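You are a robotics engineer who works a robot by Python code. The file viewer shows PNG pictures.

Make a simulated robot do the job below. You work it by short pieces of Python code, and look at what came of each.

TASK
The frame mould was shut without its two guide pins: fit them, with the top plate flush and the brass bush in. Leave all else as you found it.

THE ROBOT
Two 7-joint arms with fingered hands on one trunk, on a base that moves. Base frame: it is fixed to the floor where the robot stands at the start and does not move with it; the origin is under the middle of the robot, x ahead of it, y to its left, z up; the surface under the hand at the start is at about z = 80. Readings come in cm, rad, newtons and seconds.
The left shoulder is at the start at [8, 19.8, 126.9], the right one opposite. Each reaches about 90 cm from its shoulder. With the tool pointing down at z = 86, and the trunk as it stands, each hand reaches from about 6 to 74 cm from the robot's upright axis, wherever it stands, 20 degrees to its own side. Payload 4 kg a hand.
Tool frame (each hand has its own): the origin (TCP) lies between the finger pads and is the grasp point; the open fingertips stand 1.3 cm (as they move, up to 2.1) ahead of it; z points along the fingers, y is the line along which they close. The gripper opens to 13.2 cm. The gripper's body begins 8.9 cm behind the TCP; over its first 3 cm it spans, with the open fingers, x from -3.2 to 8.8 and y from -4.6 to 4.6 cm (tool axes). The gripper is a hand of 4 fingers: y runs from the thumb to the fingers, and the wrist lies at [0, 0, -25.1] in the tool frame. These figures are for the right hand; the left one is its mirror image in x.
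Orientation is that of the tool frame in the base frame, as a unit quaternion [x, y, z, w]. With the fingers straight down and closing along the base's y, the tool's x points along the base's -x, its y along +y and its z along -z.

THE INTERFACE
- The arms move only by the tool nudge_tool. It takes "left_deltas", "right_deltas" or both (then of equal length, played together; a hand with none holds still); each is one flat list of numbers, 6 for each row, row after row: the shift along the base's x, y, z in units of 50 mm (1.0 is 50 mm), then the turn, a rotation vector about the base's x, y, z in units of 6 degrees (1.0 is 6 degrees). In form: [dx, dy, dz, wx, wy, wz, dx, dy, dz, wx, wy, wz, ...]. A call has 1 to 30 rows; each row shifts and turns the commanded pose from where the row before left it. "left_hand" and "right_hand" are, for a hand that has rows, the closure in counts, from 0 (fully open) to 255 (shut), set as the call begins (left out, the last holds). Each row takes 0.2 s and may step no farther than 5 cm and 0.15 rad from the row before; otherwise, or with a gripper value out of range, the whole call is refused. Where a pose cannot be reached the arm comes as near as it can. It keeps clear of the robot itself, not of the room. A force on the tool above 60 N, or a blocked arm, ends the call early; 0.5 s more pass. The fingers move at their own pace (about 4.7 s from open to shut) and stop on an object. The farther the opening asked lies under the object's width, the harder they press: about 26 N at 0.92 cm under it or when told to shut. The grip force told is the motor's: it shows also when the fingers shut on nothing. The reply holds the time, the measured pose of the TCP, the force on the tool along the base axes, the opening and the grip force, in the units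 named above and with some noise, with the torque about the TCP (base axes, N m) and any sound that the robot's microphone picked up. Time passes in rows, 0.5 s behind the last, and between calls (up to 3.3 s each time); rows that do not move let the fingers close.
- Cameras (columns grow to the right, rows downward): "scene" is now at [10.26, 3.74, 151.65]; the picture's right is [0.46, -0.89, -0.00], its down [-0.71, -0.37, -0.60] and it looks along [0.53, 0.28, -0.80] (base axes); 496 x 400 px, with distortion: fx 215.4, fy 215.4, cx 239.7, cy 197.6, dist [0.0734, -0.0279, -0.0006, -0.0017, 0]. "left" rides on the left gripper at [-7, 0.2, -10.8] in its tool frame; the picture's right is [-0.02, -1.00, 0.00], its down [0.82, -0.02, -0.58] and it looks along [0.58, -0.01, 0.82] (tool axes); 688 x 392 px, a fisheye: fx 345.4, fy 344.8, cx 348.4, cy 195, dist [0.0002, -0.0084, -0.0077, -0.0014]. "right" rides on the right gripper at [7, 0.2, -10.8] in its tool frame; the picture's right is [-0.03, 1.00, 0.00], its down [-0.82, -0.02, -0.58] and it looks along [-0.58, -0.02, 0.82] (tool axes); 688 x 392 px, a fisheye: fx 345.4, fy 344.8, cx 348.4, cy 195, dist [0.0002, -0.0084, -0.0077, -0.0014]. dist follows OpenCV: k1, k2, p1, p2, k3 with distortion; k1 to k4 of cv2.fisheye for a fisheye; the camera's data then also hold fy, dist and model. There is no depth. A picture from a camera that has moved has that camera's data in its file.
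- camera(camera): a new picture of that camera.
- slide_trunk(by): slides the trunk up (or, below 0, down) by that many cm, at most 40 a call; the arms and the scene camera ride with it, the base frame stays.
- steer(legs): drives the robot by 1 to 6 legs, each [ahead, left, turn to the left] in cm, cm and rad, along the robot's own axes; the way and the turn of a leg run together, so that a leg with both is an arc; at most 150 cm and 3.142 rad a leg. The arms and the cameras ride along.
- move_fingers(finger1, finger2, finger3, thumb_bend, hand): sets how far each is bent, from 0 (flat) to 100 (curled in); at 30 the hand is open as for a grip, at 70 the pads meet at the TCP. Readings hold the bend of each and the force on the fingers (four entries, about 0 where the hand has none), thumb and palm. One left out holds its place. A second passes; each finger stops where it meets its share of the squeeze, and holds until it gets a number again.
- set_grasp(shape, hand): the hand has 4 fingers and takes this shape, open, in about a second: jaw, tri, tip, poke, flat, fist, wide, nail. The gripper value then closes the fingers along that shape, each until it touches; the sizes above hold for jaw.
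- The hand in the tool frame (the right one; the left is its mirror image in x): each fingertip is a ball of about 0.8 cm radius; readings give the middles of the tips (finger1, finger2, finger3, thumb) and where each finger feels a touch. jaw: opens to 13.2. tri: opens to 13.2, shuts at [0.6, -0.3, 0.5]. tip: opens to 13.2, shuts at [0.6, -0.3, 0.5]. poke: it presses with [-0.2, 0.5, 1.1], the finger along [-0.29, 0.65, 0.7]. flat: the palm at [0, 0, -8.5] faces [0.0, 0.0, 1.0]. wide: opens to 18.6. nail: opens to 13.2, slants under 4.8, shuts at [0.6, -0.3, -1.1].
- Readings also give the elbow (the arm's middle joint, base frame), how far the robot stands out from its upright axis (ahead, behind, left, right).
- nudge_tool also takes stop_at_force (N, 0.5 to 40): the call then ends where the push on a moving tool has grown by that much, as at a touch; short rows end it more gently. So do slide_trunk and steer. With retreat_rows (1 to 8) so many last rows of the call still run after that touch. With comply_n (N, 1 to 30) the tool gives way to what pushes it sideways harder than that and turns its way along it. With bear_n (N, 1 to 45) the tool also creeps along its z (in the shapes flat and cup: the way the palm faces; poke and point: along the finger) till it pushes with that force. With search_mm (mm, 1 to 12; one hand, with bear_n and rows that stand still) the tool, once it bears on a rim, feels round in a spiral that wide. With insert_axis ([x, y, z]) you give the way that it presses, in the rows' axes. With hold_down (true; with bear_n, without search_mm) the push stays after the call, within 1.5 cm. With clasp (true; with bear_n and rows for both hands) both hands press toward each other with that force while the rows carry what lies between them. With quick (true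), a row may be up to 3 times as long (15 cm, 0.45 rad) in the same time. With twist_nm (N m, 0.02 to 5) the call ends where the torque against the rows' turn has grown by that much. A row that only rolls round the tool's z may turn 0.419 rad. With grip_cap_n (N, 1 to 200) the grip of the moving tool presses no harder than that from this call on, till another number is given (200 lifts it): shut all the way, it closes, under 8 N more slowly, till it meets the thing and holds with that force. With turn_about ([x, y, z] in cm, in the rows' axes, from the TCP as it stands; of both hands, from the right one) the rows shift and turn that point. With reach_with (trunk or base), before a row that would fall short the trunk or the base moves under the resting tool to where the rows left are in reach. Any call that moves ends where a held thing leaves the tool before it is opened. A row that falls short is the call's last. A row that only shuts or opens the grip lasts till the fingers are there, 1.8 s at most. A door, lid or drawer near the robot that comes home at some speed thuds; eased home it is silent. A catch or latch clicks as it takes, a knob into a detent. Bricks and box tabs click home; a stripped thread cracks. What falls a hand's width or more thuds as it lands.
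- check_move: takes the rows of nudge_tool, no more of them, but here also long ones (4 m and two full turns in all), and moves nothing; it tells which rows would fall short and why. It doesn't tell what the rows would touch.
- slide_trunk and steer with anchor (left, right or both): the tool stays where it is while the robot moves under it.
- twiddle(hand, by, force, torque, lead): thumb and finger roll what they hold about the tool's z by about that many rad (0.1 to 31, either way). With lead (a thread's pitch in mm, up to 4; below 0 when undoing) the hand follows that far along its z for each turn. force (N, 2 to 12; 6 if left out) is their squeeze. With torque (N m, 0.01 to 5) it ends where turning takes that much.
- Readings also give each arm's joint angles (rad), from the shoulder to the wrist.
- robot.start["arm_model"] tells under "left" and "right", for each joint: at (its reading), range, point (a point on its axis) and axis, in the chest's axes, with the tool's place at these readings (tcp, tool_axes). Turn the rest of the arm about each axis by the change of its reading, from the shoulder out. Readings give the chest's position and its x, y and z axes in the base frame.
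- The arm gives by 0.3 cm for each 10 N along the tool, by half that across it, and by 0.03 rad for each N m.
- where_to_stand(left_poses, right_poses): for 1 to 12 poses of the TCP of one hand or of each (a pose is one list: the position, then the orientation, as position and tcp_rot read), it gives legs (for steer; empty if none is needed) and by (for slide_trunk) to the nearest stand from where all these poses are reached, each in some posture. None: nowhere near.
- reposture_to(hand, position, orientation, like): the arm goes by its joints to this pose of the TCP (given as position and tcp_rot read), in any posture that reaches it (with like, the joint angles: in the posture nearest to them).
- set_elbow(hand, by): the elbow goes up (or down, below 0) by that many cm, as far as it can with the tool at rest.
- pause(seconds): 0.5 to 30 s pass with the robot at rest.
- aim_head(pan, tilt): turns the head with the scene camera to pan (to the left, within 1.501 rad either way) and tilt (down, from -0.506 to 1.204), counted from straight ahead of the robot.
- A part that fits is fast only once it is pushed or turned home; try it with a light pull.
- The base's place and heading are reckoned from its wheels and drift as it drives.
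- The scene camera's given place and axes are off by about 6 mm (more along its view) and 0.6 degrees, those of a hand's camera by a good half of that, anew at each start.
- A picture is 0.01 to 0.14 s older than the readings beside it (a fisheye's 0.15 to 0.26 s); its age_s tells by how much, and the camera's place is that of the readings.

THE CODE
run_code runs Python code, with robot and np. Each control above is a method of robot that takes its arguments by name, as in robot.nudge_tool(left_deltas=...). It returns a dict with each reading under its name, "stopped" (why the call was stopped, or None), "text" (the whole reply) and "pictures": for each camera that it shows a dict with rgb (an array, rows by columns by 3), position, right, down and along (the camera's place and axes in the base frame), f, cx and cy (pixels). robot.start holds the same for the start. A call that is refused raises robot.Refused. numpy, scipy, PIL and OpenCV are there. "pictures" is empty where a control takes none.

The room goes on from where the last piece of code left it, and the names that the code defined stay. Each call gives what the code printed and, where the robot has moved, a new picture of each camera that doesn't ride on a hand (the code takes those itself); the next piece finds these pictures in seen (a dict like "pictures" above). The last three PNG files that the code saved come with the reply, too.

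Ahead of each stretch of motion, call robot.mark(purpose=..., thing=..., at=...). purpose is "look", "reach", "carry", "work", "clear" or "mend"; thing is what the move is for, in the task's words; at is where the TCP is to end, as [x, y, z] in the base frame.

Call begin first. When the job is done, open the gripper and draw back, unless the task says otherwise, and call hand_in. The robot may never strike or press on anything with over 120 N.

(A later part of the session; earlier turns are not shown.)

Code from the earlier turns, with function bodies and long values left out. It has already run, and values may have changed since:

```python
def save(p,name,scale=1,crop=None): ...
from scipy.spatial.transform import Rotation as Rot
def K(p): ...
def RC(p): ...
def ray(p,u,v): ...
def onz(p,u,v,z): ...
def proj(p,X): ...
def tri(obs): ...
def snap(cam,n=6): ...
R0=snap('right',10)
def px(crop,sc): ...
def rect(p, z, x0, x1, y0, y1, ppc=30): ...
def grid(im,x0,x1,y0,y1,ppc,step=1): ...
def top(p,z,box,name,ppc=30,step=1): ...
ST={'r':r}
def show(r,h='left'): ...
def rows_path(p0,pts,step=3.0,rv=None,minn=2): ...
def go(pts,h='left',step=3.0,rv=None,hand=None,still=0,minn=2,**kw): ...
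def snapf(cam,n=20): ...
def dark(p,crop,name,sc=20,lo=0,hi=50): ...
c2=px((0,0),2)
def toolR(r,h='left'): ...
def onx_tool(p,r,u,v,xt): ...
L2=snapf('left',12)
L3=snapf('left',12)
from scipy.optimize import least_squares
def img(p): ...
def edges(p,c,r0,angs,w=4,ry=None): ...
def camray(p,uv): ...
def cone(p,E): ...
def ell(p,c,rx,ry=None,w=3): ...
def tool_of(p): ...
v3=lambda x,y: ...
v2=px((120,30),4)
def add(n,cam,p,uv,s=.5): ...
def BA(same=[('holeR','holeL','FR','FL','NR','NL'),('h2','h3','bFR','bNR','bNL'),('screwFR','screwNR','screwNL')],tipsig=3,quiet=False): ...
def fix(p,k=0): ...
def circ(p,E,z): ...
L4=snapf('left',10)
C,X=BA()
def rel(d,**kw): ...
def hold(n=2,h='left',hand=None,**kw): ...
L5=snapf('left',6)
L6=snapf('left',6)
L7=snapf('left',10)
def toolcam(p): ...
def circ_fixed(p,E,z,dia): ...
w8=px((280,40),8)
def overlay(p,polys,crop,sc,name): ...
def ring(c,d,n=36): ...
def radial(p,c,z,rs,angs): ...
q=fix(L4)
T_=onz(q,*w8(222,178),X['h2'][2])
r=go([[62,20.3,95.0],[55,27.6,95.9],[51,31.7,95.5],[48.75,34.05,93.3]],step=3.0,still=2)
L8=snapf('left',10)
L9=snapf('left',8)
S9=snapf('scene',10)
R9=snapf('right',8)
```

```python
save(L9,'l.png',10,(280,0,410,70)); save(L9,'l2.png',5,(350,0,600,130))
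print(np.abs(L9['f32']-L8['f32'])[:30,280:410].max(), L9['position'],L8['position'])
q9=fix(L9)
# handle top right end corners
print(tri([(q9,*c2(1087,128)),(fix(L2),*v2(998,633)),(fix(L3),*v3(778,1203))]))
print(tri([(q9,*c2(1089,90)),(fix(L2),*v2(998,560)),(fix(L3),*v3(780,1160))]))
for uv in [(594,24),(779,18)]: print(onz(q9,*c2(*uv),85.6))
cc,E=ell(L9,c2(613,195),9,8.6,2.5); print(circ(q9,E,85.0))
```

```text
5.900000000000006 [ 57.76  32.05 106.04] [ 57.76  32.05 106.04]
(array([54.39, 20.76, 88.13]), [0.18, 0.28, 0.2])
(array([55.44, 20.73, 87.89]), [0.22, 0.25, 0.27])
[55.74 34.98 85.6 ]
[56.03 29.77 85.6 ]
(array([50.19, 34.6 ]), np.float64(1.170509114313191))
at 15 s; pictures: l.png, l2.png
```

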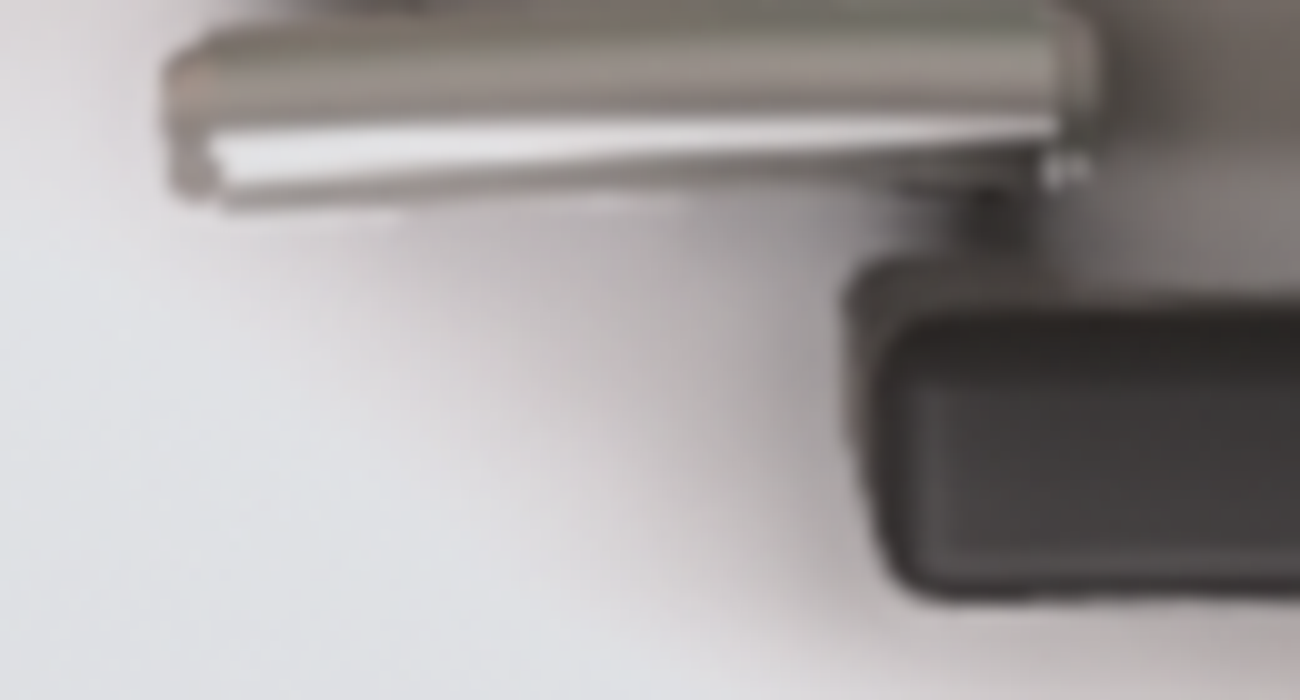

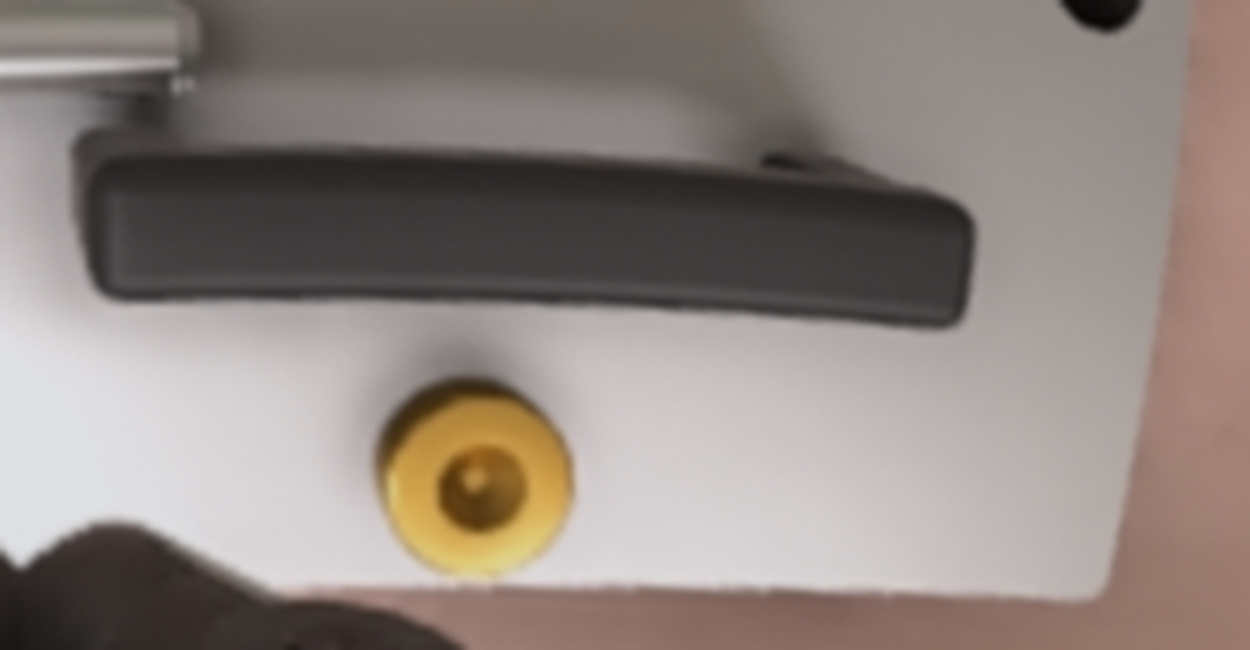

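```python
r=robot.pause(seconds=0.5); show(r)
L10=snapf('left',10); L10['r']=r; save(L10,'l.png',4,(250,0,600,200)); q10=fix(L10); print(tool_of(L10)[0])
cc,E=ell(L10,(313,92),9,8.6,5); print(cc,circ(q10,E,85.0))
S10=snapf('scene',10); save(S10,'s.png',8,(120,110,290,240))
```

```text
stopped: None | t 15.6
  position [50.89, 31.68, 95.19]
  tcp_rot [0.0, 1.0, 0.0, 0.0]
  ft_force [-0.3, 0.5, -0.2]
  wrist_torque [0.01, -0.02, 0.0]
  gripper_width 0.0
  grip_force 2.6
  bend [71.0, 71.0, 71.0, 70.0]
  finger forces [0.1, 0.1, 0.1, 0.0, 0.0, 0.0]
  fingertips [[-1.8, 0.6, 0.46], [1.82, 0.55, 0.59], [1.76, -0.49, 0.61], [-1.84, -0.47, 0.42]]
  joint angles [0.274, -0.152, 1.688, 0.403, 0.995, -2.515, 2.292]
  chest [0.32, 0.09, 126.44]
  >> left_mean force: [0.32, 0.41, 0.25]
[50.82 31.81 95.13]
[312.56  91.57] (array([50.63, 34.21]), np.float64(1.1814194438165717))
at 16 s; pictures: scene, l.png, s.png
```

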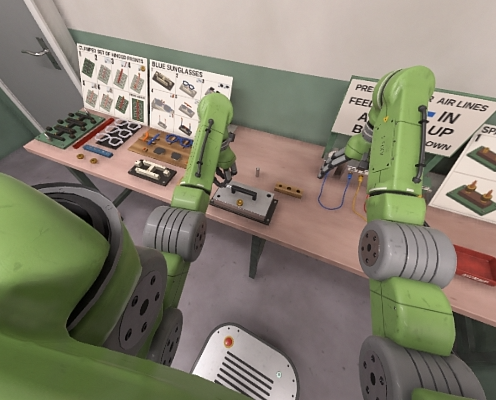

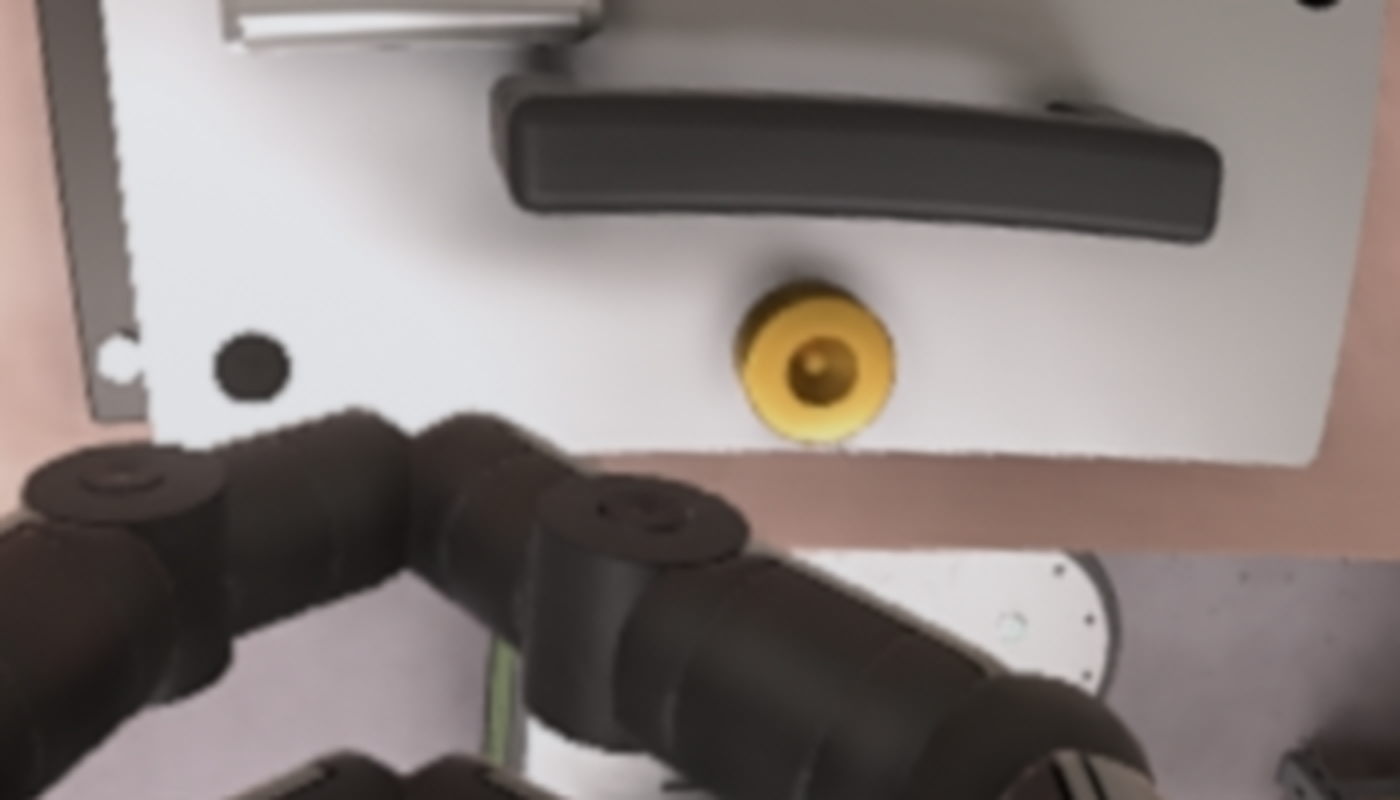

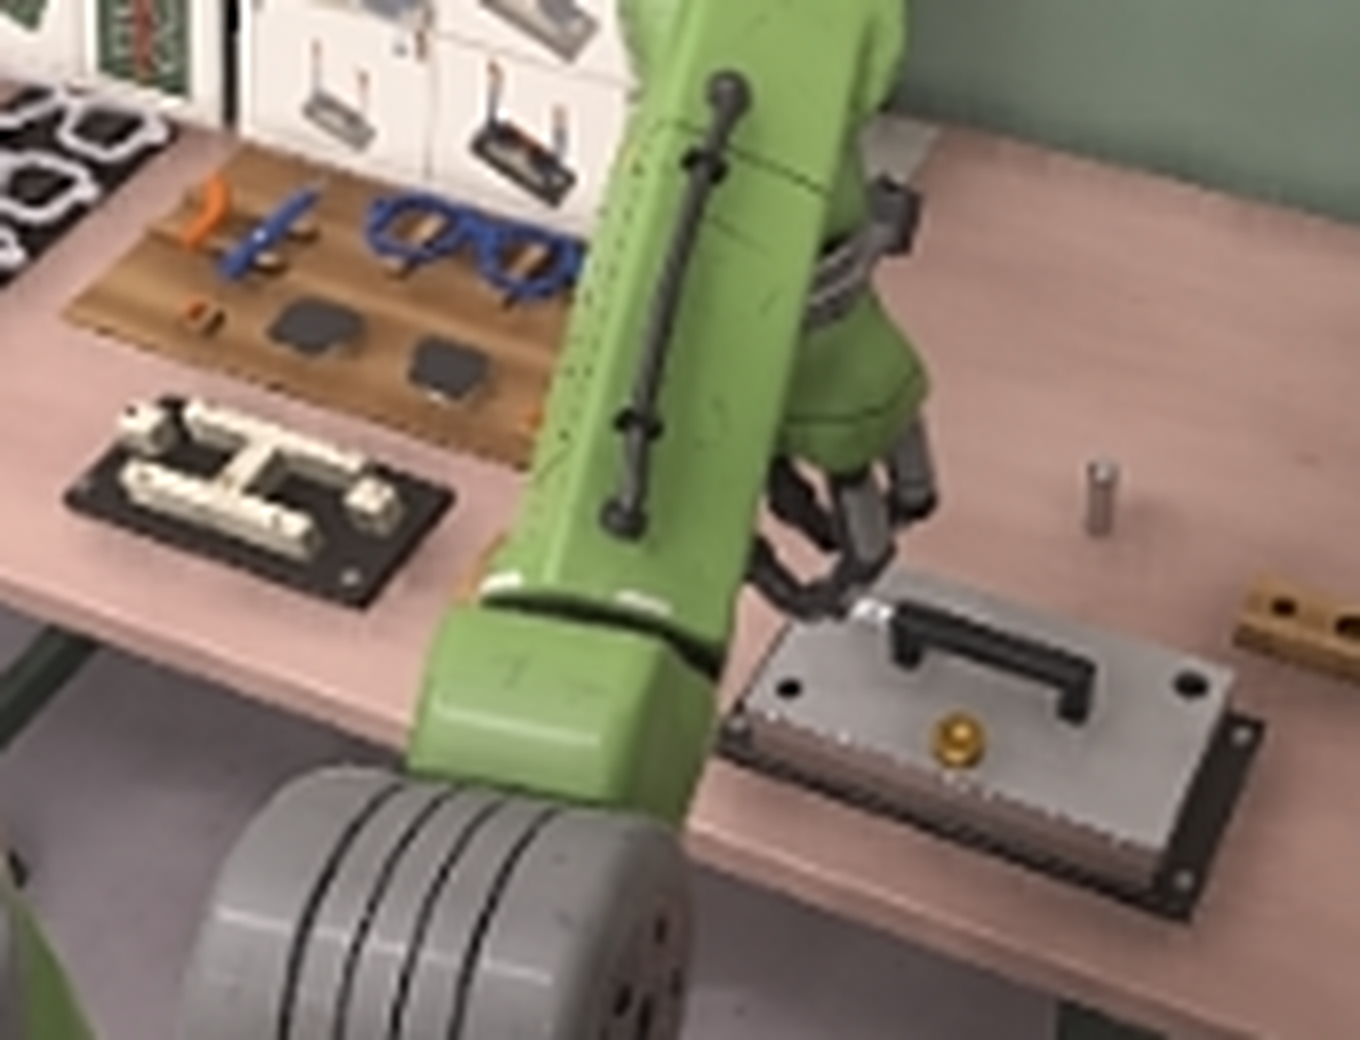

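```python
AM=robot.start['arm_model']['left']
def fk(qj,rd=None):
    rd=rd or ST['r']; T=np.eye(4); pts=[]
    for i in range(7):
        ax=np.array(AM['axis'][i]); ax/=np.linalg.norm(ax); p0=np.array(AM['point'][i]); Rj=Rot.from_rotvec(ax*(qj[i]-AM['at'][i])).as_matrix()
        pts.append((T@np.r_[p0,1])[:3]); M=np.eye(4);M[:3,:3]=Rj;M[:3,3]=p0-Rj@p0; T=T@M
    Ch=np.array(rd['chest axes']).T; cp=np.array(rd['chest position'])
    return cp+Ch@(T@np.r_[AM['tcp'],1])[:3],Ch@T[:3,:3]@np.array(AM['tool_axes']).T,cp+np.array(pts)@Ch.T
lo,hi=np.array(AM['range']).T
def ik(p,Rm,q0):
    def f(q):
        a_,b_,_=fk(q); return np.r_[a_-p,20*Rot.from_matrix(b_@Rm.T).as_rotvec(),.15*(q-q0)]
    s=least_squares(f,np.clip(q0,lo+1e-3,hi-1e-3),bounds=(lo,hi)); return s.x,np.linalg.norm(s.fun[:6])
Rz=lambda d:Rot.from_euler('z',d,degrees=True).as_matrix()
Ry=lambda d:Rot.from_euler('y',d,degrees=True).as_matrix()
Rx=lambda d:Rot.from_euler('x',d,degrees=True).as_matrix()
RD=np.diag([-1.,1,-1])
beta=60
Rp=Rz(3.2)@Rx(-beta)@Rz(-90)@RD; print(Rp.T)
PN=np.array([1.8,0,.5])
pinch=np.array([56.2,33.7,85.85]); tp=pinch-Rp@PN; pre=tp+[0,1.5,3.5]; print(tp,pre)
tdir=Rp.T@Rz(3.2)@[0,-1,0]; print('pin dir in tool',tdir)
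def rvec(Ra,Rb): return Rot.from_matrix(Rb@Ra.T).as_rotvec()
def longrows(poses):
    p=np.array(ST['r']['left_position']);Rc=toolR(ST['r']);out=[]
    for p1,R1 in poses: out+=list((np.array(p1)-p)/5)+list(rvec(Rc,R1)/np.radians(6)); p=np.array(p1);Rc=R1
    return [float(x) for x in out]
def simpath(poses,n=6):
    q=np.array(ST['r']['left_joint angles']);p=np.array(ST['r']['left_position']);Rc=toolR(ST['r'])
    for p1,R1 in poses:
        rv=rvec(Rc,R1)
        for t in np.linspace(0,1,n+1)[1:]:
            q,e=ik(p+(np.array(p1)-p)*t,Rot.from_rotvec(rv*t).as_matrix()@Rc,q)
            if t==1 or t==.5 or e>.2: print(round(t,2),q,round(e,2),'elbow',fk(q)[2][3],'wrist',fk(q)[2][5])
        p=np.array(p1);Rc=R1
for yaw in (-180,-150,-90):
    Ri=Rz(yaw+90)@Rx(90-beta)@Rz(-90)@RD; print(yaw,Ri@tdir,np.degrees(np.linalg.norm(rvec(Rp,Ri))))
    ti=np.array([50.6,34.15,91])-Ri@PN
    poses=[(pre,Rp),(tp,Rp),(tp+[0,1,5],Rp),(ti,Ri),(ti-[0,0,5],Ri)]
    print(robot.check_move(left_deltas=longrows(poses))['text']); simpath(poses,4)
```

```text
[[-0.03  0.5  -0.87]
 [ 1.    0.06 -0.  ]
 [ 0.05 -0.86 -0.5 ]]
[56.23 33.23 87.66] [56.23 34.73 91.16]
pin dir in tool [-0.5  -0.    0.87]
-180 [-0. -0. -1.] 121.86440117705875
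every row is in reach
left fingertips at the last pose, as now bent (base frame): [[47.4, 33.7, 84.1], [50.6, 33.7, 85.8], [50.6, 34.7, 85.8], [47.4, 34.7, 84.1]]
0.5 [ 0.57 -0.02  1.36  0.53  1.49 -2.39  1.38] 0.0 elbow [ 22.12  28.8  109.21] wrist [ 47.58  45.19 114.45]
1.0 [ 0.66  0.94  0.2   0.25  1.96 -2.61  0.58] 0.01 elbow [ 31.87  38.38 112.77] wrist [ 55.    56.47 103.73]
0.5 [ 0.65  0.95  0.12  0.3   1.91 -2.56  0.52] 0.0 elbow [ 31.87  38.   111.67] wrist [ 55.01  55.73 101.97]
1.0 [ 0.64  0.98  0.02  0.34  1.86 -2.49  0.45] 0.0 elbow [ 31.97  37.69 110.93] wrist [ 55.01  54.98 100.22]
0.5 [ 0.65  0.89  0.23  0.27  1.94 -2.59  0.56] 0.0 elbow [ 31.65  37.7  111.78] wrist [ 55.01  55.48 102.72]
1.0 [ 0.66  0.86  0.38  0.18  2.   -2.65  0.64] 0.0 elbow [ 31.55  37.88 113.36] wrist [ 55.01  55.98 105.22]
0.5 [ 0.53  0.18  0.99  0.77  1.76 -2.86  0.16] 0.0 elbow [ 25.17  29.72 106.73] wrist [ 50.89  44.7  114.38]
1.0 [ 0.47 -0.16  0.49  1.95  1.05 -2.26 -1.12] 0.0 elbow [13.52 22.55 95.18] wrist [ 36.23  34.16 112.31]
0.5 [ 0.47 -0.16  0.42  1.95  0.98 -2.14 -1.21] 0.0 elbow [12.47 22.01 94.57] wrist [ 36.22  34.16 109.81]
1.0 [ 0.47 -0.17  0.36  1.94  0.91 -2.03 -1.29] 0.0 elbow [11.51 21.52 94.12] wrist [ 36.22  34.16 107.31]
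-150 [-0. -0. -1.] 105.93586802920218
every row is in reach
left fingertips at the last pose, as now bent (base frame): [[48.1, 32.2, 84.1], [50.9, 33.8, 85.8], [50.4, 34.7, 85.8], [47.6, 33.1, 84.1]]
0.5 [ 0.57 -0.02  1.36  0.53  1.49 -2.39  1.38] 0.0 elbow [ 22.12  28.8  109.21] wrist [ 47.58  45.19 114.45]
1.0 [ 0.66  0.94  0.2   0.25  1.96 -2.61  0.58] 0.01 elbow [ 31.87  38.38 112.77] wrist [ 55.    56.47 103.73]
0.5 [ 0.65  0.95  0.12  0.3   1.91 -2.56  0.52] 0.0 elbow [ 31.87  38.   111.67] wrist [ 55.01  55.73 101.97]
1.0 [ 0.64  0.98  0.02  0.34  1.86 -2.49  0.45] 0.0 elbow [ 31.97  37.69 110.93] wrist [ 55.01  54.98 100.22]
0.5 [ 0.65  0.89  0.23  0.27  1.94 -2.59  0.56] 0.0 elbow [ 31.65  37.7  111.78] wrist [ 55.01  55.48 102.72]
1.0 [ 0.66  0.86  0.38  0.18  2.   -2.65  0.64] 0.0 elbow [ 31.55  37.88 113.36] wrist [ 55.01  55.98 105.22]
0.5 [ 0.48  0.14  0.99  0.87  1.68 -2.86  0.46] 0.0 elbow [ 24.86  28.56 105.87] wrist [ 50.79  42.15 115.22]
1.0 [ 0.24 -0.18  0.49  1.97  0.65 -2.22 -0.56] 0.0 elbow [13.42 21.03 95.07] wrist [ 38.15  26.97 112.31]
0.5 [ 0.24 -0.19  0.43  1.97  0.58 -2.1  -0.62] 0.0 elbow [12.23 20.74 94.52] wrist [ 38.15  26.97 109.81]
1.0 [ 0.24 -0.2   0.38  1.95  0.51 -1.99 -0.67] 0.0 elbow [11.17 20.49 94.1 ] wrist [ 38.15  26.97 107.31]
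-90 [ 0. -0. -1.] 90.04466882034404
every row is in reach
left fingertips at the last pose, as now bent (base frame): [[51.0, 31.1, 84.1], [51.1, 34.3, 85.8], [50.1, 34.3, 85.8], [50.0, 31.1, 84.1]]
0.5 [ 0.57 -0.02  1.36  0.53  1.49 -2.39  1.38] 0.0 elbow [ 22.12  28.8  109.21] wrist [ 47.58  45.19 114.45]
1.0 [ 0.66  0.94  0.2   0.25  1.96 -2.61  0.58] 0.01 elbow [ 31.87  38.38 112.77] wrist [ 55.    56.47 103.73]
0.5 [ 0.65  0.95  0.12  0.3   1.91 -2.56  0.52] 0.0 elbow [ 31.87  38.   111.67] wrist [ 55.01  55.73 101.97]
1.0 [ 0.64  0.98  0.02  0.34  1.86 -2.49  0.45] 0.0 elbow [ 31.97  37.69 110.93] wrist [ 55.01  54.98 100.22]
0.5 [ 0.65  0.89  0.23  0.27  1.94 -2.59  0.56] 0.0 elbow [ 31.65  37.7  111.78] wrist [ 55.01  55.48 102.72]
1.0 [ 0.66  0.86  0.38  0.18  2.   -2.65  0.64] 0.0 elbow [ 31.55  37.88 113.36] wrist [ 55.01  55.98 105.22]
0.5 [ 0.42  0.17  1.04  0.77  1.53 -2.82  0.98] 0.0 elbow [ 26.04  27.77 107.22] wrist [ 52.95  39.8  115.87]
1.0 [ 0.    0.02  0.73  1.35  0.59 -2.74  0.9 ] 0.0 elbow [22.5  19.74 99.9 ] wrist [ 50.6   19.78 112.31]
0.5 [ 0.    0.03  0.65  1.37  0.51 -2.62  0.83] 0.0 elbow [21.9  19.74 98.85] wrist [ 50.6   19.78 109.81]
1.0 [ 0.    0.04  0.58  1.38  0.43 -2.51  0.77] 0.0 elbow [21.31 19.74 98.04] wrist [ 50.6   19.78 107.31]
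at 16 s; pictures: scene
```

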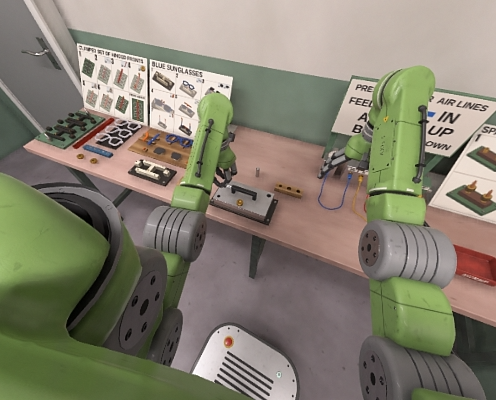

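```python
def goto(pts,R1,**kw): return go(pts,rv=rvec(toolR(ST['r']),R1),**kw)
robot.mark(purpose='mend',thing='thin guide pin',at=[float(x) for x in tp])
r=goto([[54,33.6,94.0],pre],Rp,hand=190,still=2)
L11=snapf('left',10); L11['r']=r; save(L11,'l.png',2); save(L11,'l2.png',6,(270,90,440,260)); print(tool_of(L11)[0])
```

```text
stopped: None | t 20.6
  position [56.08, 34.69, 91.08]
  tcp_rot [0.595, 0.629, -0.344, 0.363]
  ft_force [0.2, 0.1, 0.9]
  wrist_torque [0.01, 0.02, -0.01]
  gripper_width 3.39
  grip_force 0.1
  bend [60.0, 60.0, 60.0, 60.0]
  finger forces [0.0, 0.1, 0.0, 0.0, 0.1, 0.1]
  fingertips [[-1.84, 2.44, 0.6], [1.81, 2.43, 0.49], [1.76, -2.56, 0.56], [-1.77, -2.47, 0.55]]
  joint angles [0.667, 0.873, 0.323, 0.208, 1.986, -2.637, 0.607]
  chest [0.48, 0.1, 126.13]
  >> left_mean force: [0.0, 0.1, -0.1]
  >> left joints allow a turn about the tool's z of: [3.84, -2.618]
[56.02 34.74 91.16]
at 21 s; pictures: scene, l.png, l2.png
```

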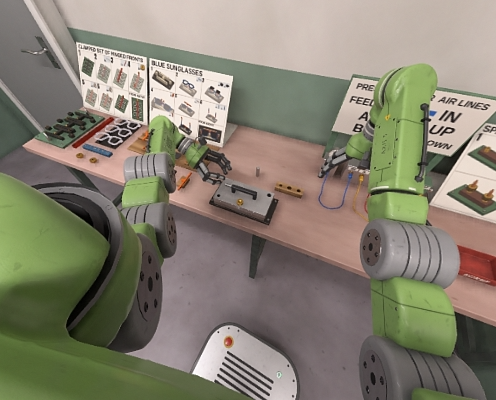

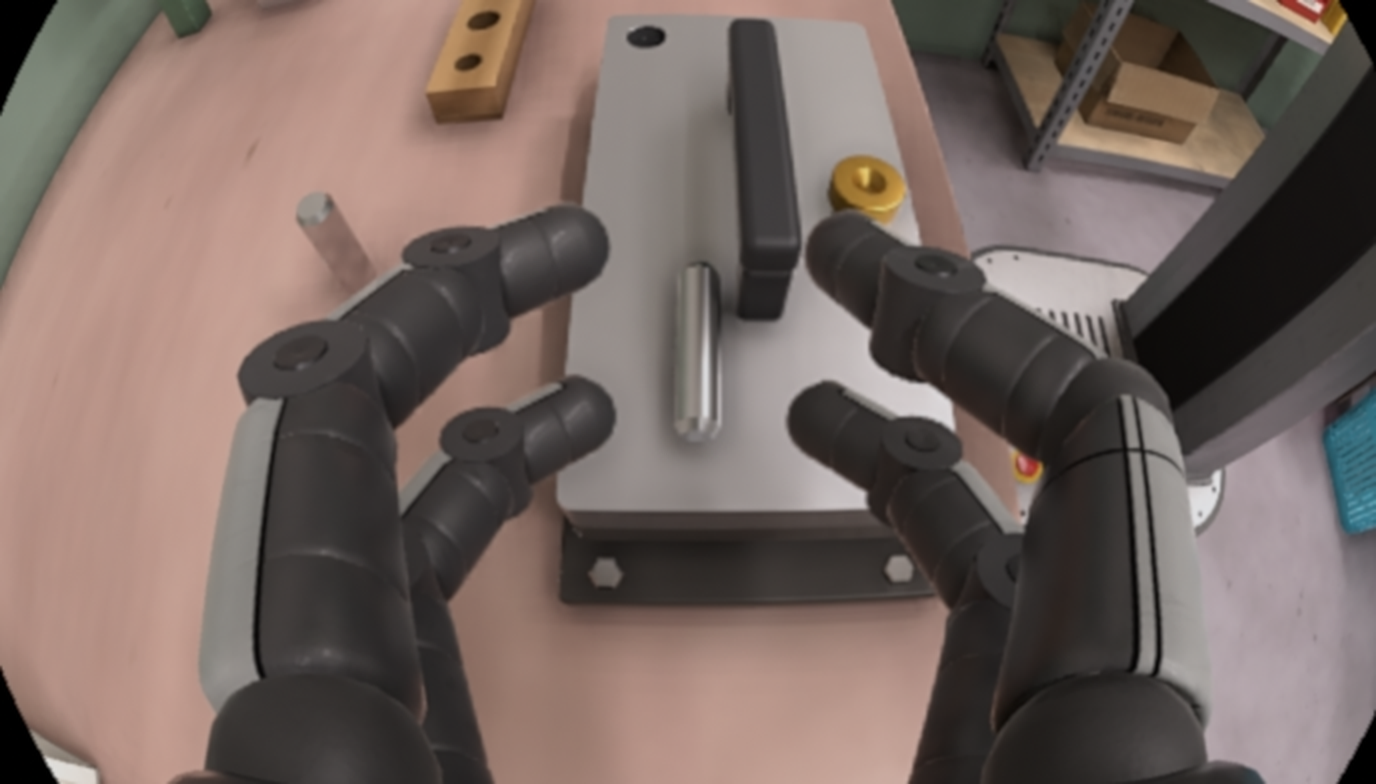

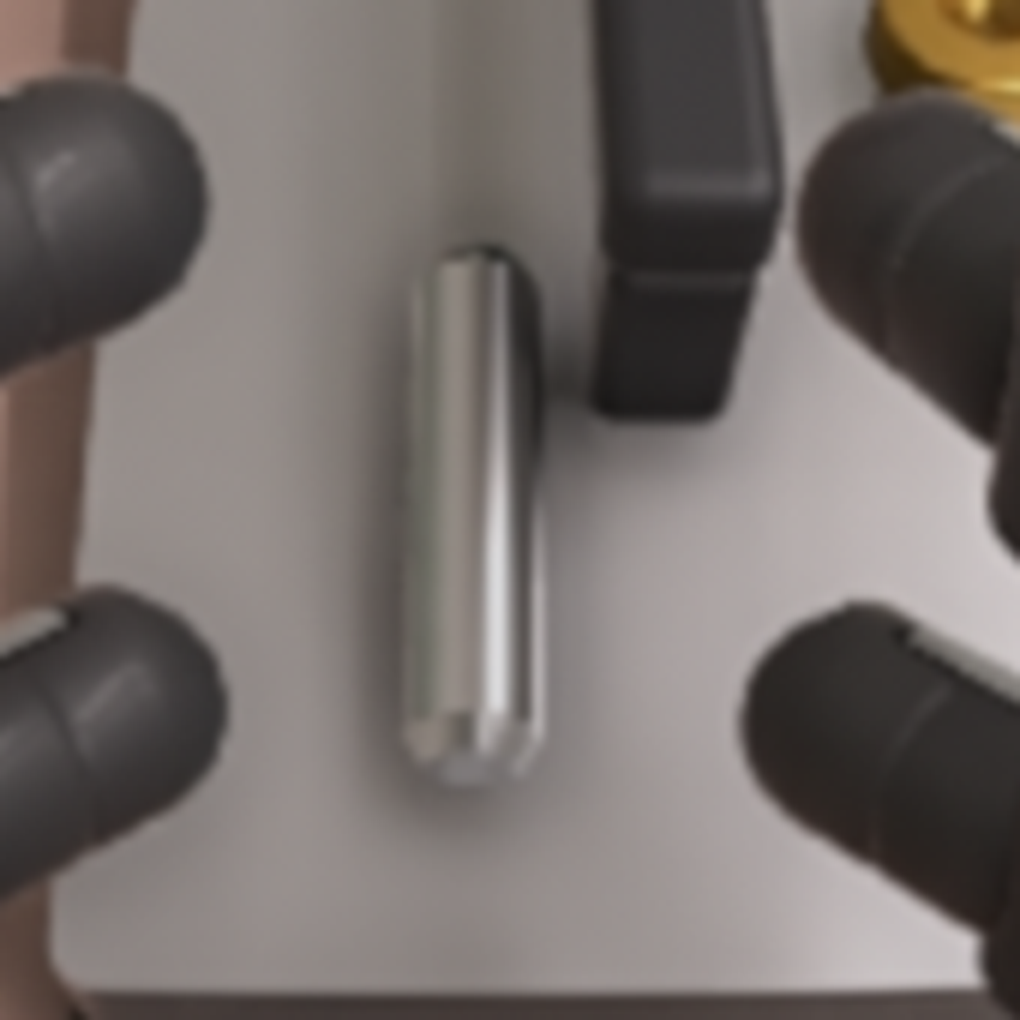

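```python
w6=px((270,90),6)
cc,E=ell(L11,c2(646,37),9.5,5.2,2.5); add('holeR','L',L11,cc)
cc,E=ell(L11,c2(483,20),8,4.3,2); add('h2','L',L11,cc,.7)
cc,E=ell(L11,c2(899,568),7.2,7,2.5); add('screwNL','L',L11,cc,.7)
add('FL','L',L11,c2(554,511),1); add('FR','L',L11,c2(608,14),1); add('NR','L',L11,c2(866,23),1)
cc,E=ell(L10,(312.5,91.5),9,8.6,2.5); add('holeL','L',L10,cc,.4); add('NR','L',L10,px((250,0),4)(1314,467),1)
C,X=BA()
q=fix(L11); zt=X['holeR'][2]
e1=onz(q,*w6(475,733),zt+.6); e2=onz(q,*w6(477,305),zt+.6); print('shoulder',e1,'far',e2,np.degrees(np.arctan2(e2[0]-e1[0],e1[1]-e2[1])))
print('shoulder top',onz(q,*w6(472,712),zt+1.2),onz(q,*w6(474,262),zt+1.2))
print('post',onz(q,*w6(592,420),zt),onz(q,*w6(724,420),zt),'bar',onz(q,*w6(700,190),zt+3.4))
t,Rt=tool_of(L11); print('pinch now',t+Rt@PN, np.array(r['left_position'])+toolR(r)@PN)
```

```text
cost 38.12794553301385
[[-0.02  0.12  0.31 -0.44 -0.26 -0.14]
 [-0.41 -0.17  0.02  0.02 -0.19 -0.26]
 [-0.03  0.2   0.13 -0.28 -0.06  0.34]]
FL [59.67 36.46 84.94] [0.06 0.06 0.07]
FR [61.26 15.52 84.95] [0.06 0.06 0.07]
NL [48.66 35.73 84.95] [0.08 0.07 0.07]
NR [50.25 14.71 84.95] [0.07 0.08 0.07]
bFR [70.67  6.29 82.22] [0.08 0.08 0.09]
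bNL [66.47 17.2  82.21] [0.07 0.07 0.09]
bNR [67.33  6.01 82.21] [0.08 0.09 0.09]
h2 [68.61 11.76 82.21] [0.05 0.05 0.09]
h3 [68.89  7.97 82.21] [0.06 0.06 0.09]
holeL [50.48 34.15 84.95] [0.05 0.05 0.07]
holeR [59.46 17.1  84.94] [0.05 0.04 0.07]
pinA [70.56 26.92 85.  ] [0.06 0.1  0.13]
pinB [68.26 15.33 85.51] [0.09 0.05 0.21]
screwFR [60.37 14.36 81.66] [0.06 0.05 0.09]
screwNL [49.56 36.87 81.67] [0.06 0.05 0.09]
screwNR [51.39 13.72 81.66] [0.11 0.07 0.09]
[('FL', 'L', 1.6), ('screwNL', 'L', 1.6)]
shoulder [56.07 33.95 85.54] far [56.37 29.53 85.54] 3.8343923108079894
shoulder top [56.11 34.   86.14] [56.42 29.44 86.14]
post [55.18 30.37 84.94] [53.89 30.25 84.94] bar [54.52 30.04 88.34]
pinch now [55.99 35.2  89.35] [56.05 35.16 89.27]
at 21 s; pictures: none, as the robot has not moved
```

```python
def pinchpos(r=None,pn=None):
    r=r or ST['r']; return np.array(r['left_position'])+toolR(r)@(PN if pn is None else pn)
print(robot.check_move(left_deltas=[0.]*6)['text'])
d=np.array([56.12,33.3,85.72])-np.array([56.02,35.18,89.31])
p0=np.array(r['left_position'])
r=go([p0+[d[0],d[1],d[2]+1.2],p0+d],step=1.0,stop_at_force=3,still=2)
print(pinchpos())
L12=snapf('left',10); L12['r']=r; save(L12,'l.png',1.5); save(L12,'l2.png',6,(270,90,440,260)); t,Rt=tool_of(L12); print(t+Rt@PN)
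```

```text
every row is in reach
left fingertips at the last pose, as now bent (base frame): [[58.8, 33.5, 92.4], [58.7, 35.4, 89.3], [53.7, 35.1, 89.3], [53.8, 33.3, 92.4]]
stopped: stopped in row 8 (left hand): the force on the tool changed by as much as was asked; the commanded pose now lies on the row's line, as far along as the tool got | t 23.2
  position [56.2, 32.74, 87.67]
  tcp_rot [0.595, 0.628, -0.345, 0.364]
  ft_force [0.3, -0.4, 1.9]
  wrist_torque [0.0, 0.02, 0.02]
  gripper_width 3.4
  grip_force 0.0
  bend [60.0, 60.0, 60.0, 60.0]
  finger forces [0.1, 1.0, 1.2, 0.0, 0.0, 0.1]
  fingertips [[-1.84, 2.44, 0.6], [1.81, 2.43, 0.49], [1.76, -2.56, 0.56], [-1.77, -2.47, 0.55]]
  joint angles [0.641, 0.86, 0.202, 0.302, 1.901, -2.532, 0.506]
  chest [0.46, 0.07, 126.14]
  >> left_mean force: [0.31, 0.34, 1.96]
  >> left_touch: [-, [2.32, 2.43, 1.42], [2.28, -2.52, 1.38], -]
  >> left joints allow a turn about the tool's z of: [3.665, -2.618]
  >> stopped in row 8 (left hand): the force on the tool changed by as much as was asked; the commanded pose now lies on the row's line, as far along as the tool got
[56.17 33.2  85.86]
[56.21 33.42 85.71]
at 23 s; pictures: scene, l.png, l2.png
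```

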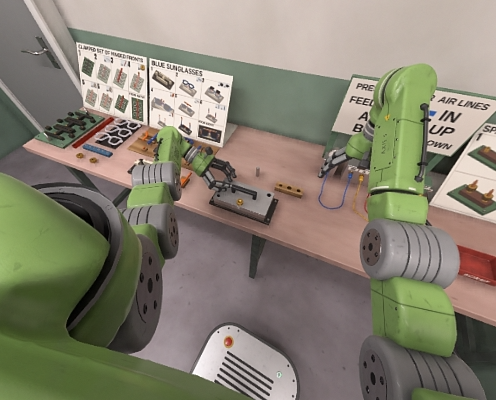

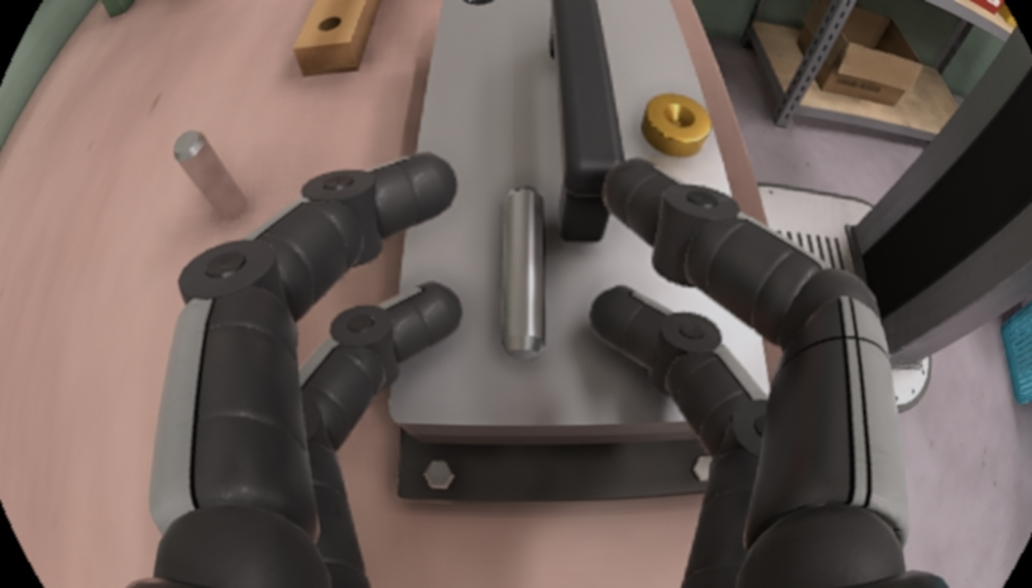

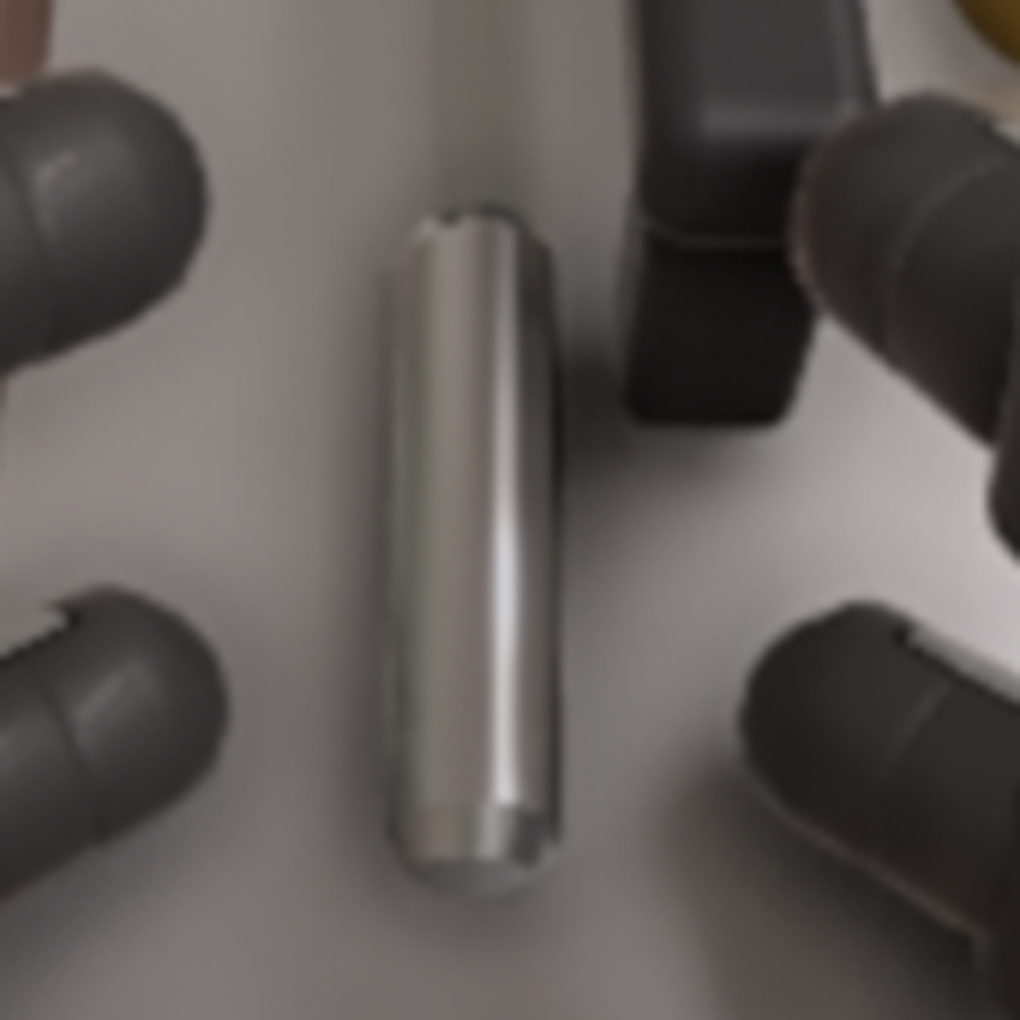

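```python
r=robot.nudge_tool(left_deltas=[0.]*6,grip_cap_n=11); ST['r']=r
r=robot.move_fingers(finger2=73,finger3=73,hand='left'); show(r)
L13=snapf('left',8); L13['r']=r; save(L13,'l2.png',6,(270,90,440,260))
```

```text
stopped: None | t 24.5
  position [56.21, 32.89, 87.65]
  tcp_rot [0.594, 0.629, -0.344, 0.364]
  ft_force [-0.6, -0.7, 3.4]
  wrist_torque [0.01, 0.03, 0.0]
  gripper_width 3.49
  grip_force 2.2
  bend [60.0, 61.0, 61.0, 60.0]
  finger forces [0.0, 2.0, 2.1, 0.0, 0.0, 0.1]
  fingertips [[-1.84, 2.44, 0.6], [1.78, 2.18, 0.58], [1.76, -2.18, 0.6], [-1.77, -2.47, 0.55]]
  joint angles [0.641, 0.862, 0.202, 0.3, 1.901, -2.534, 0.508]
  chest [0.42, 0.17, 126.21]
  >> left_mean force: [-0.9, 0.57, 4.11]
  >> left_touch: [-, [2.38, 2.0, 1.64], [2.3, -2.17, 1.65], -]
at 25 s; pictures: scene, l2.png
```

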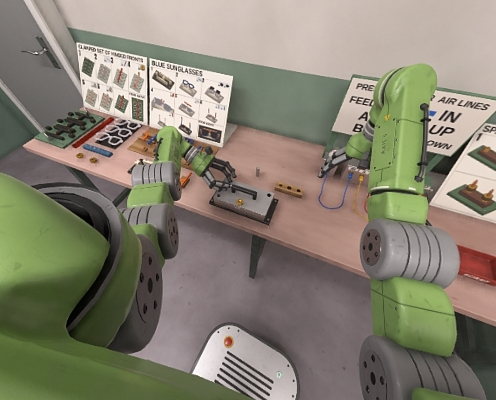

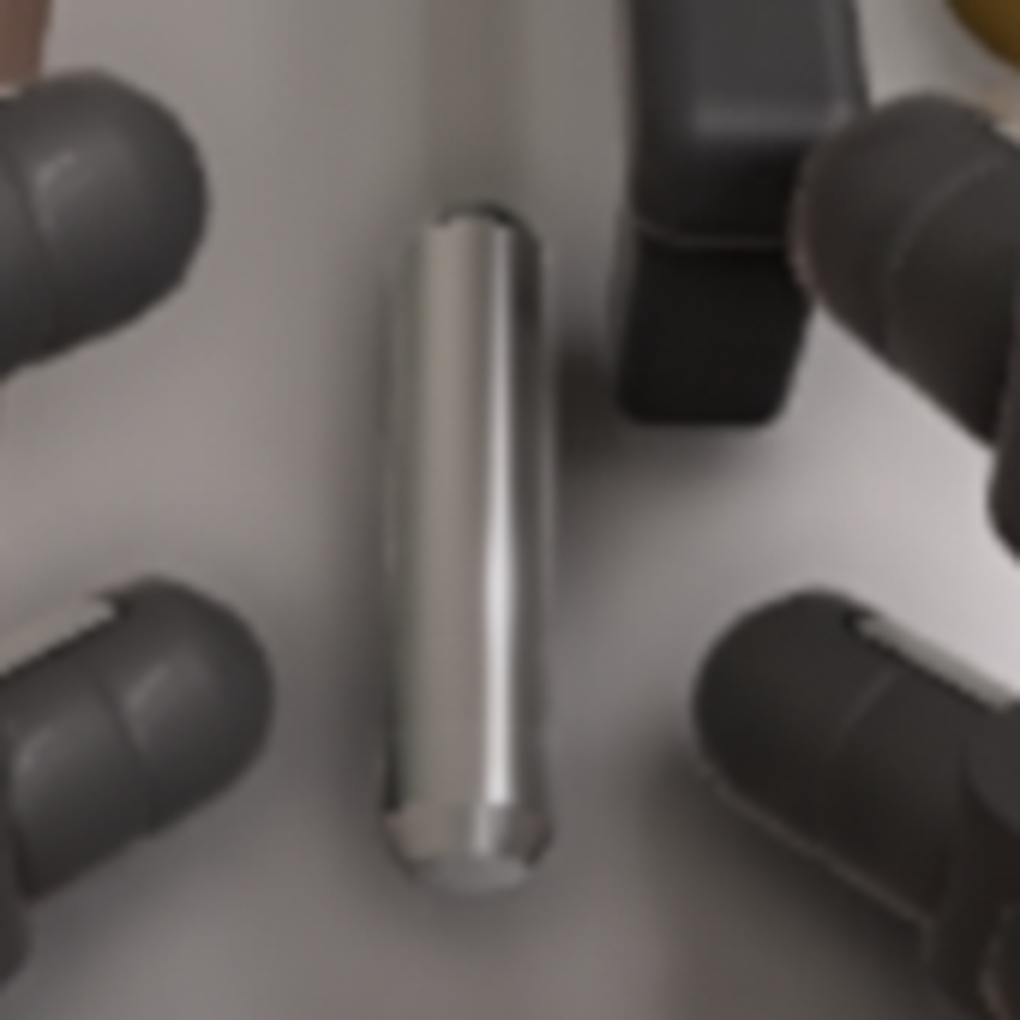

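```python
r=robot.pause(seconds=0.7); show(r)
```

```text
stopped: None | t 25.2
  position [56.36, 33.03, 87.71]
  tcp_rot [0.595, 0.629, -0.343, 0.364]
  ft_force [-0.8, 1.3, 2.8]
  wrist_torque [0.01, 0.02, -0.02]
  gripper_width 3.49
  grip_force 1.1
  bend [60.0, 61.0, 60.0, 60.0]
  finger forces [0.0, 1.0, 1.8, 0.0, 0.0, 0.0]
  fingertips [[-1.84, 2.44, 0.6], [1.81, 2.3, 0.76], [1.86, -2.33, 0.68], [-1.77, -2.47, 0.55]]
  joint angles [0.641, 0.855, 0.213, 0.3, 1.904, -2.536, 0.511]
  chest [0.47, 0.18, 126.2]
  >> left_mean force: [-0.13, 0.62, 3.43]
  >> left_touch: [-, [2.32, 2.2, 1.59], [2.22, -2.25, 1.57], -]
at 25 s; pictures: scene
```

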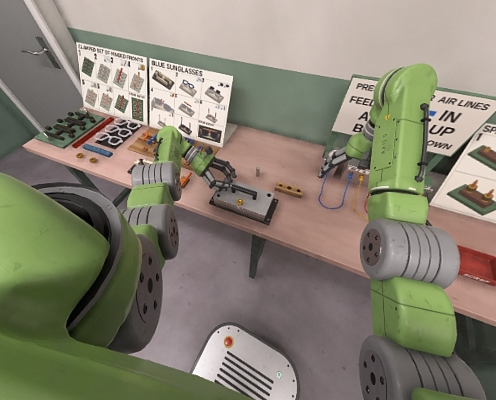

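```python
print(ell(L6,w8(572,780),13.5,12,2.5)[0],ell(L7,w8(572,780),13.5,12,2.5)[0])
beta=70
Rp=Rz(3.6)@Rx(-beta)@Rz(-90)@RD
def pmove(d,R1=None,pn=None,**kw):
    pn=PN if pn is None else pn
    R0_=toolR(ST['r']); R1=R0_ if R1 is None else R1
    return go(pinchpos(pn=pn)+np.array(d)-R1@pn,rv=rvec(R0_,R1),**kw)
print(pinchpos())
r=pmove([0,0,0],Rp,minn=3,still=2); print(pinchpos())
L13=snapf('left',8); L13['r']=r; save(L13,'l2.png',6,(270,90,440,260))
```

```text
[351.53 136.67] [350.91 137.15]
[56.34 33.5  85.9 ]
stopped: None | t 26.2
  position [56.32, 33.04, 87.71]
  tcp_rot [0.584, 0.616, -0.364, 0.384]
  ft_force [-0.2, 0.8, 3.6]
  wrist_torque [-0.01, 0.0, 0.03]
  gripper_width 3.49
  grip_force 1.4
  bend [60.0, 62.0, 62.0, 60.0]
  finger forces [0.1, 2.5, 1.0, 0.0, 0.0, 0.0]
  fingertips [[-1.84, 2.44, 0.6], [1.77, 2.04, 0.8], [1.82, -2.11, 0.67], [-1.77, -2.47, 0.55]]
  joint angles [0.651, 1.072, -0.105, 0.305, 1.899, -2.499, 0.415]
  chest [0.33, 0.14, 126.01]
  >> left_touch: [-, [2.26, 1.97, 1.68], [2.31, -2.02, 1.66], -]
  >> left hand out of reach, approached as far as the arm can: row 2 (row 2: the arm is stretched; short by 0.2 cm and 0.052 rad)
  >> left joints allow a turn about the tool's z of: [3.491, -2.618]
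[56.3  33.38 85.87]
at 26 s; pictures: scene, l2.png
```

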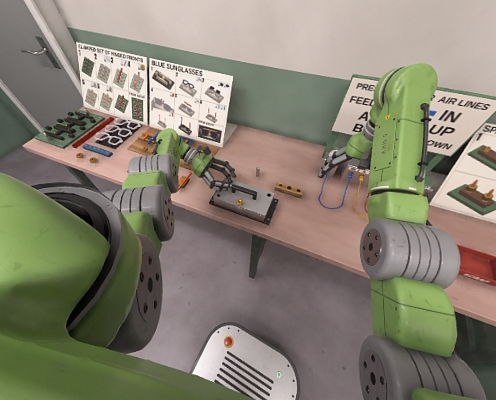

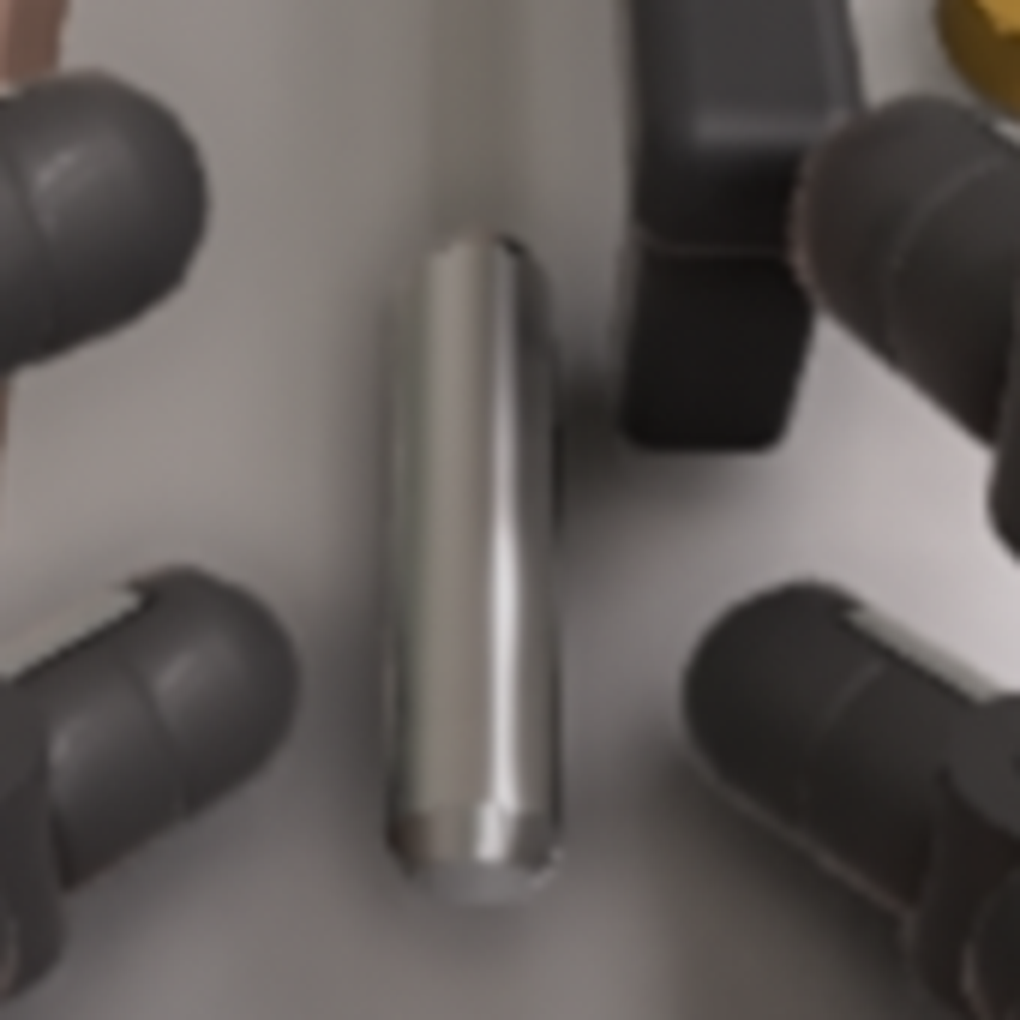

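```python
r=hold(7,hand=255,grip_cap_n=11); print(pinchpos())
L13=snapf('left',8); L13['r']=r; save(L13,'l2.png',6,(270,90,440,260))
```

```text
stopped: None | t 28.9
  position [56.22, 32.89, 87.51]
  tcp_rot [0.584, 0.616, -0.364, 0.383]
  ft_force [-0.2, 0.0, 1.6]
  wrist_torque [0.01, 0.03, 0.01]
  gripper_width 0.34
  grip_force 3.1
  bend [71.0, 68.0, 67.0, 69.0]
  finger forces [0.0, 4.3, 4.6, 0.1, 0.1, 0.0]
  fingertips [[-1.79, 0.45, 0.53], [1.84, 1.07, 0.54], [1.82, -1.23, 0.62], [-1.86, -0.82, 0.5]]
  joint angles [0.651, 1.07, -0.103, 0.305, 1.899, -2.499, 0.415]
  chest [0.37, 0.16, 126.01]
  >> left_mean force: [-0.18, -0.38, 2.1]
  >> left_touch: [-, [1.96, 0.52, 0.72], [1.99, -0.66, 0.64], -]
  >> left joints allow a turn about the tool's z of: [3.491, -2.618]
[56.2  33.24 85.67]
at 29 s; pictures: scene, l2.png
```

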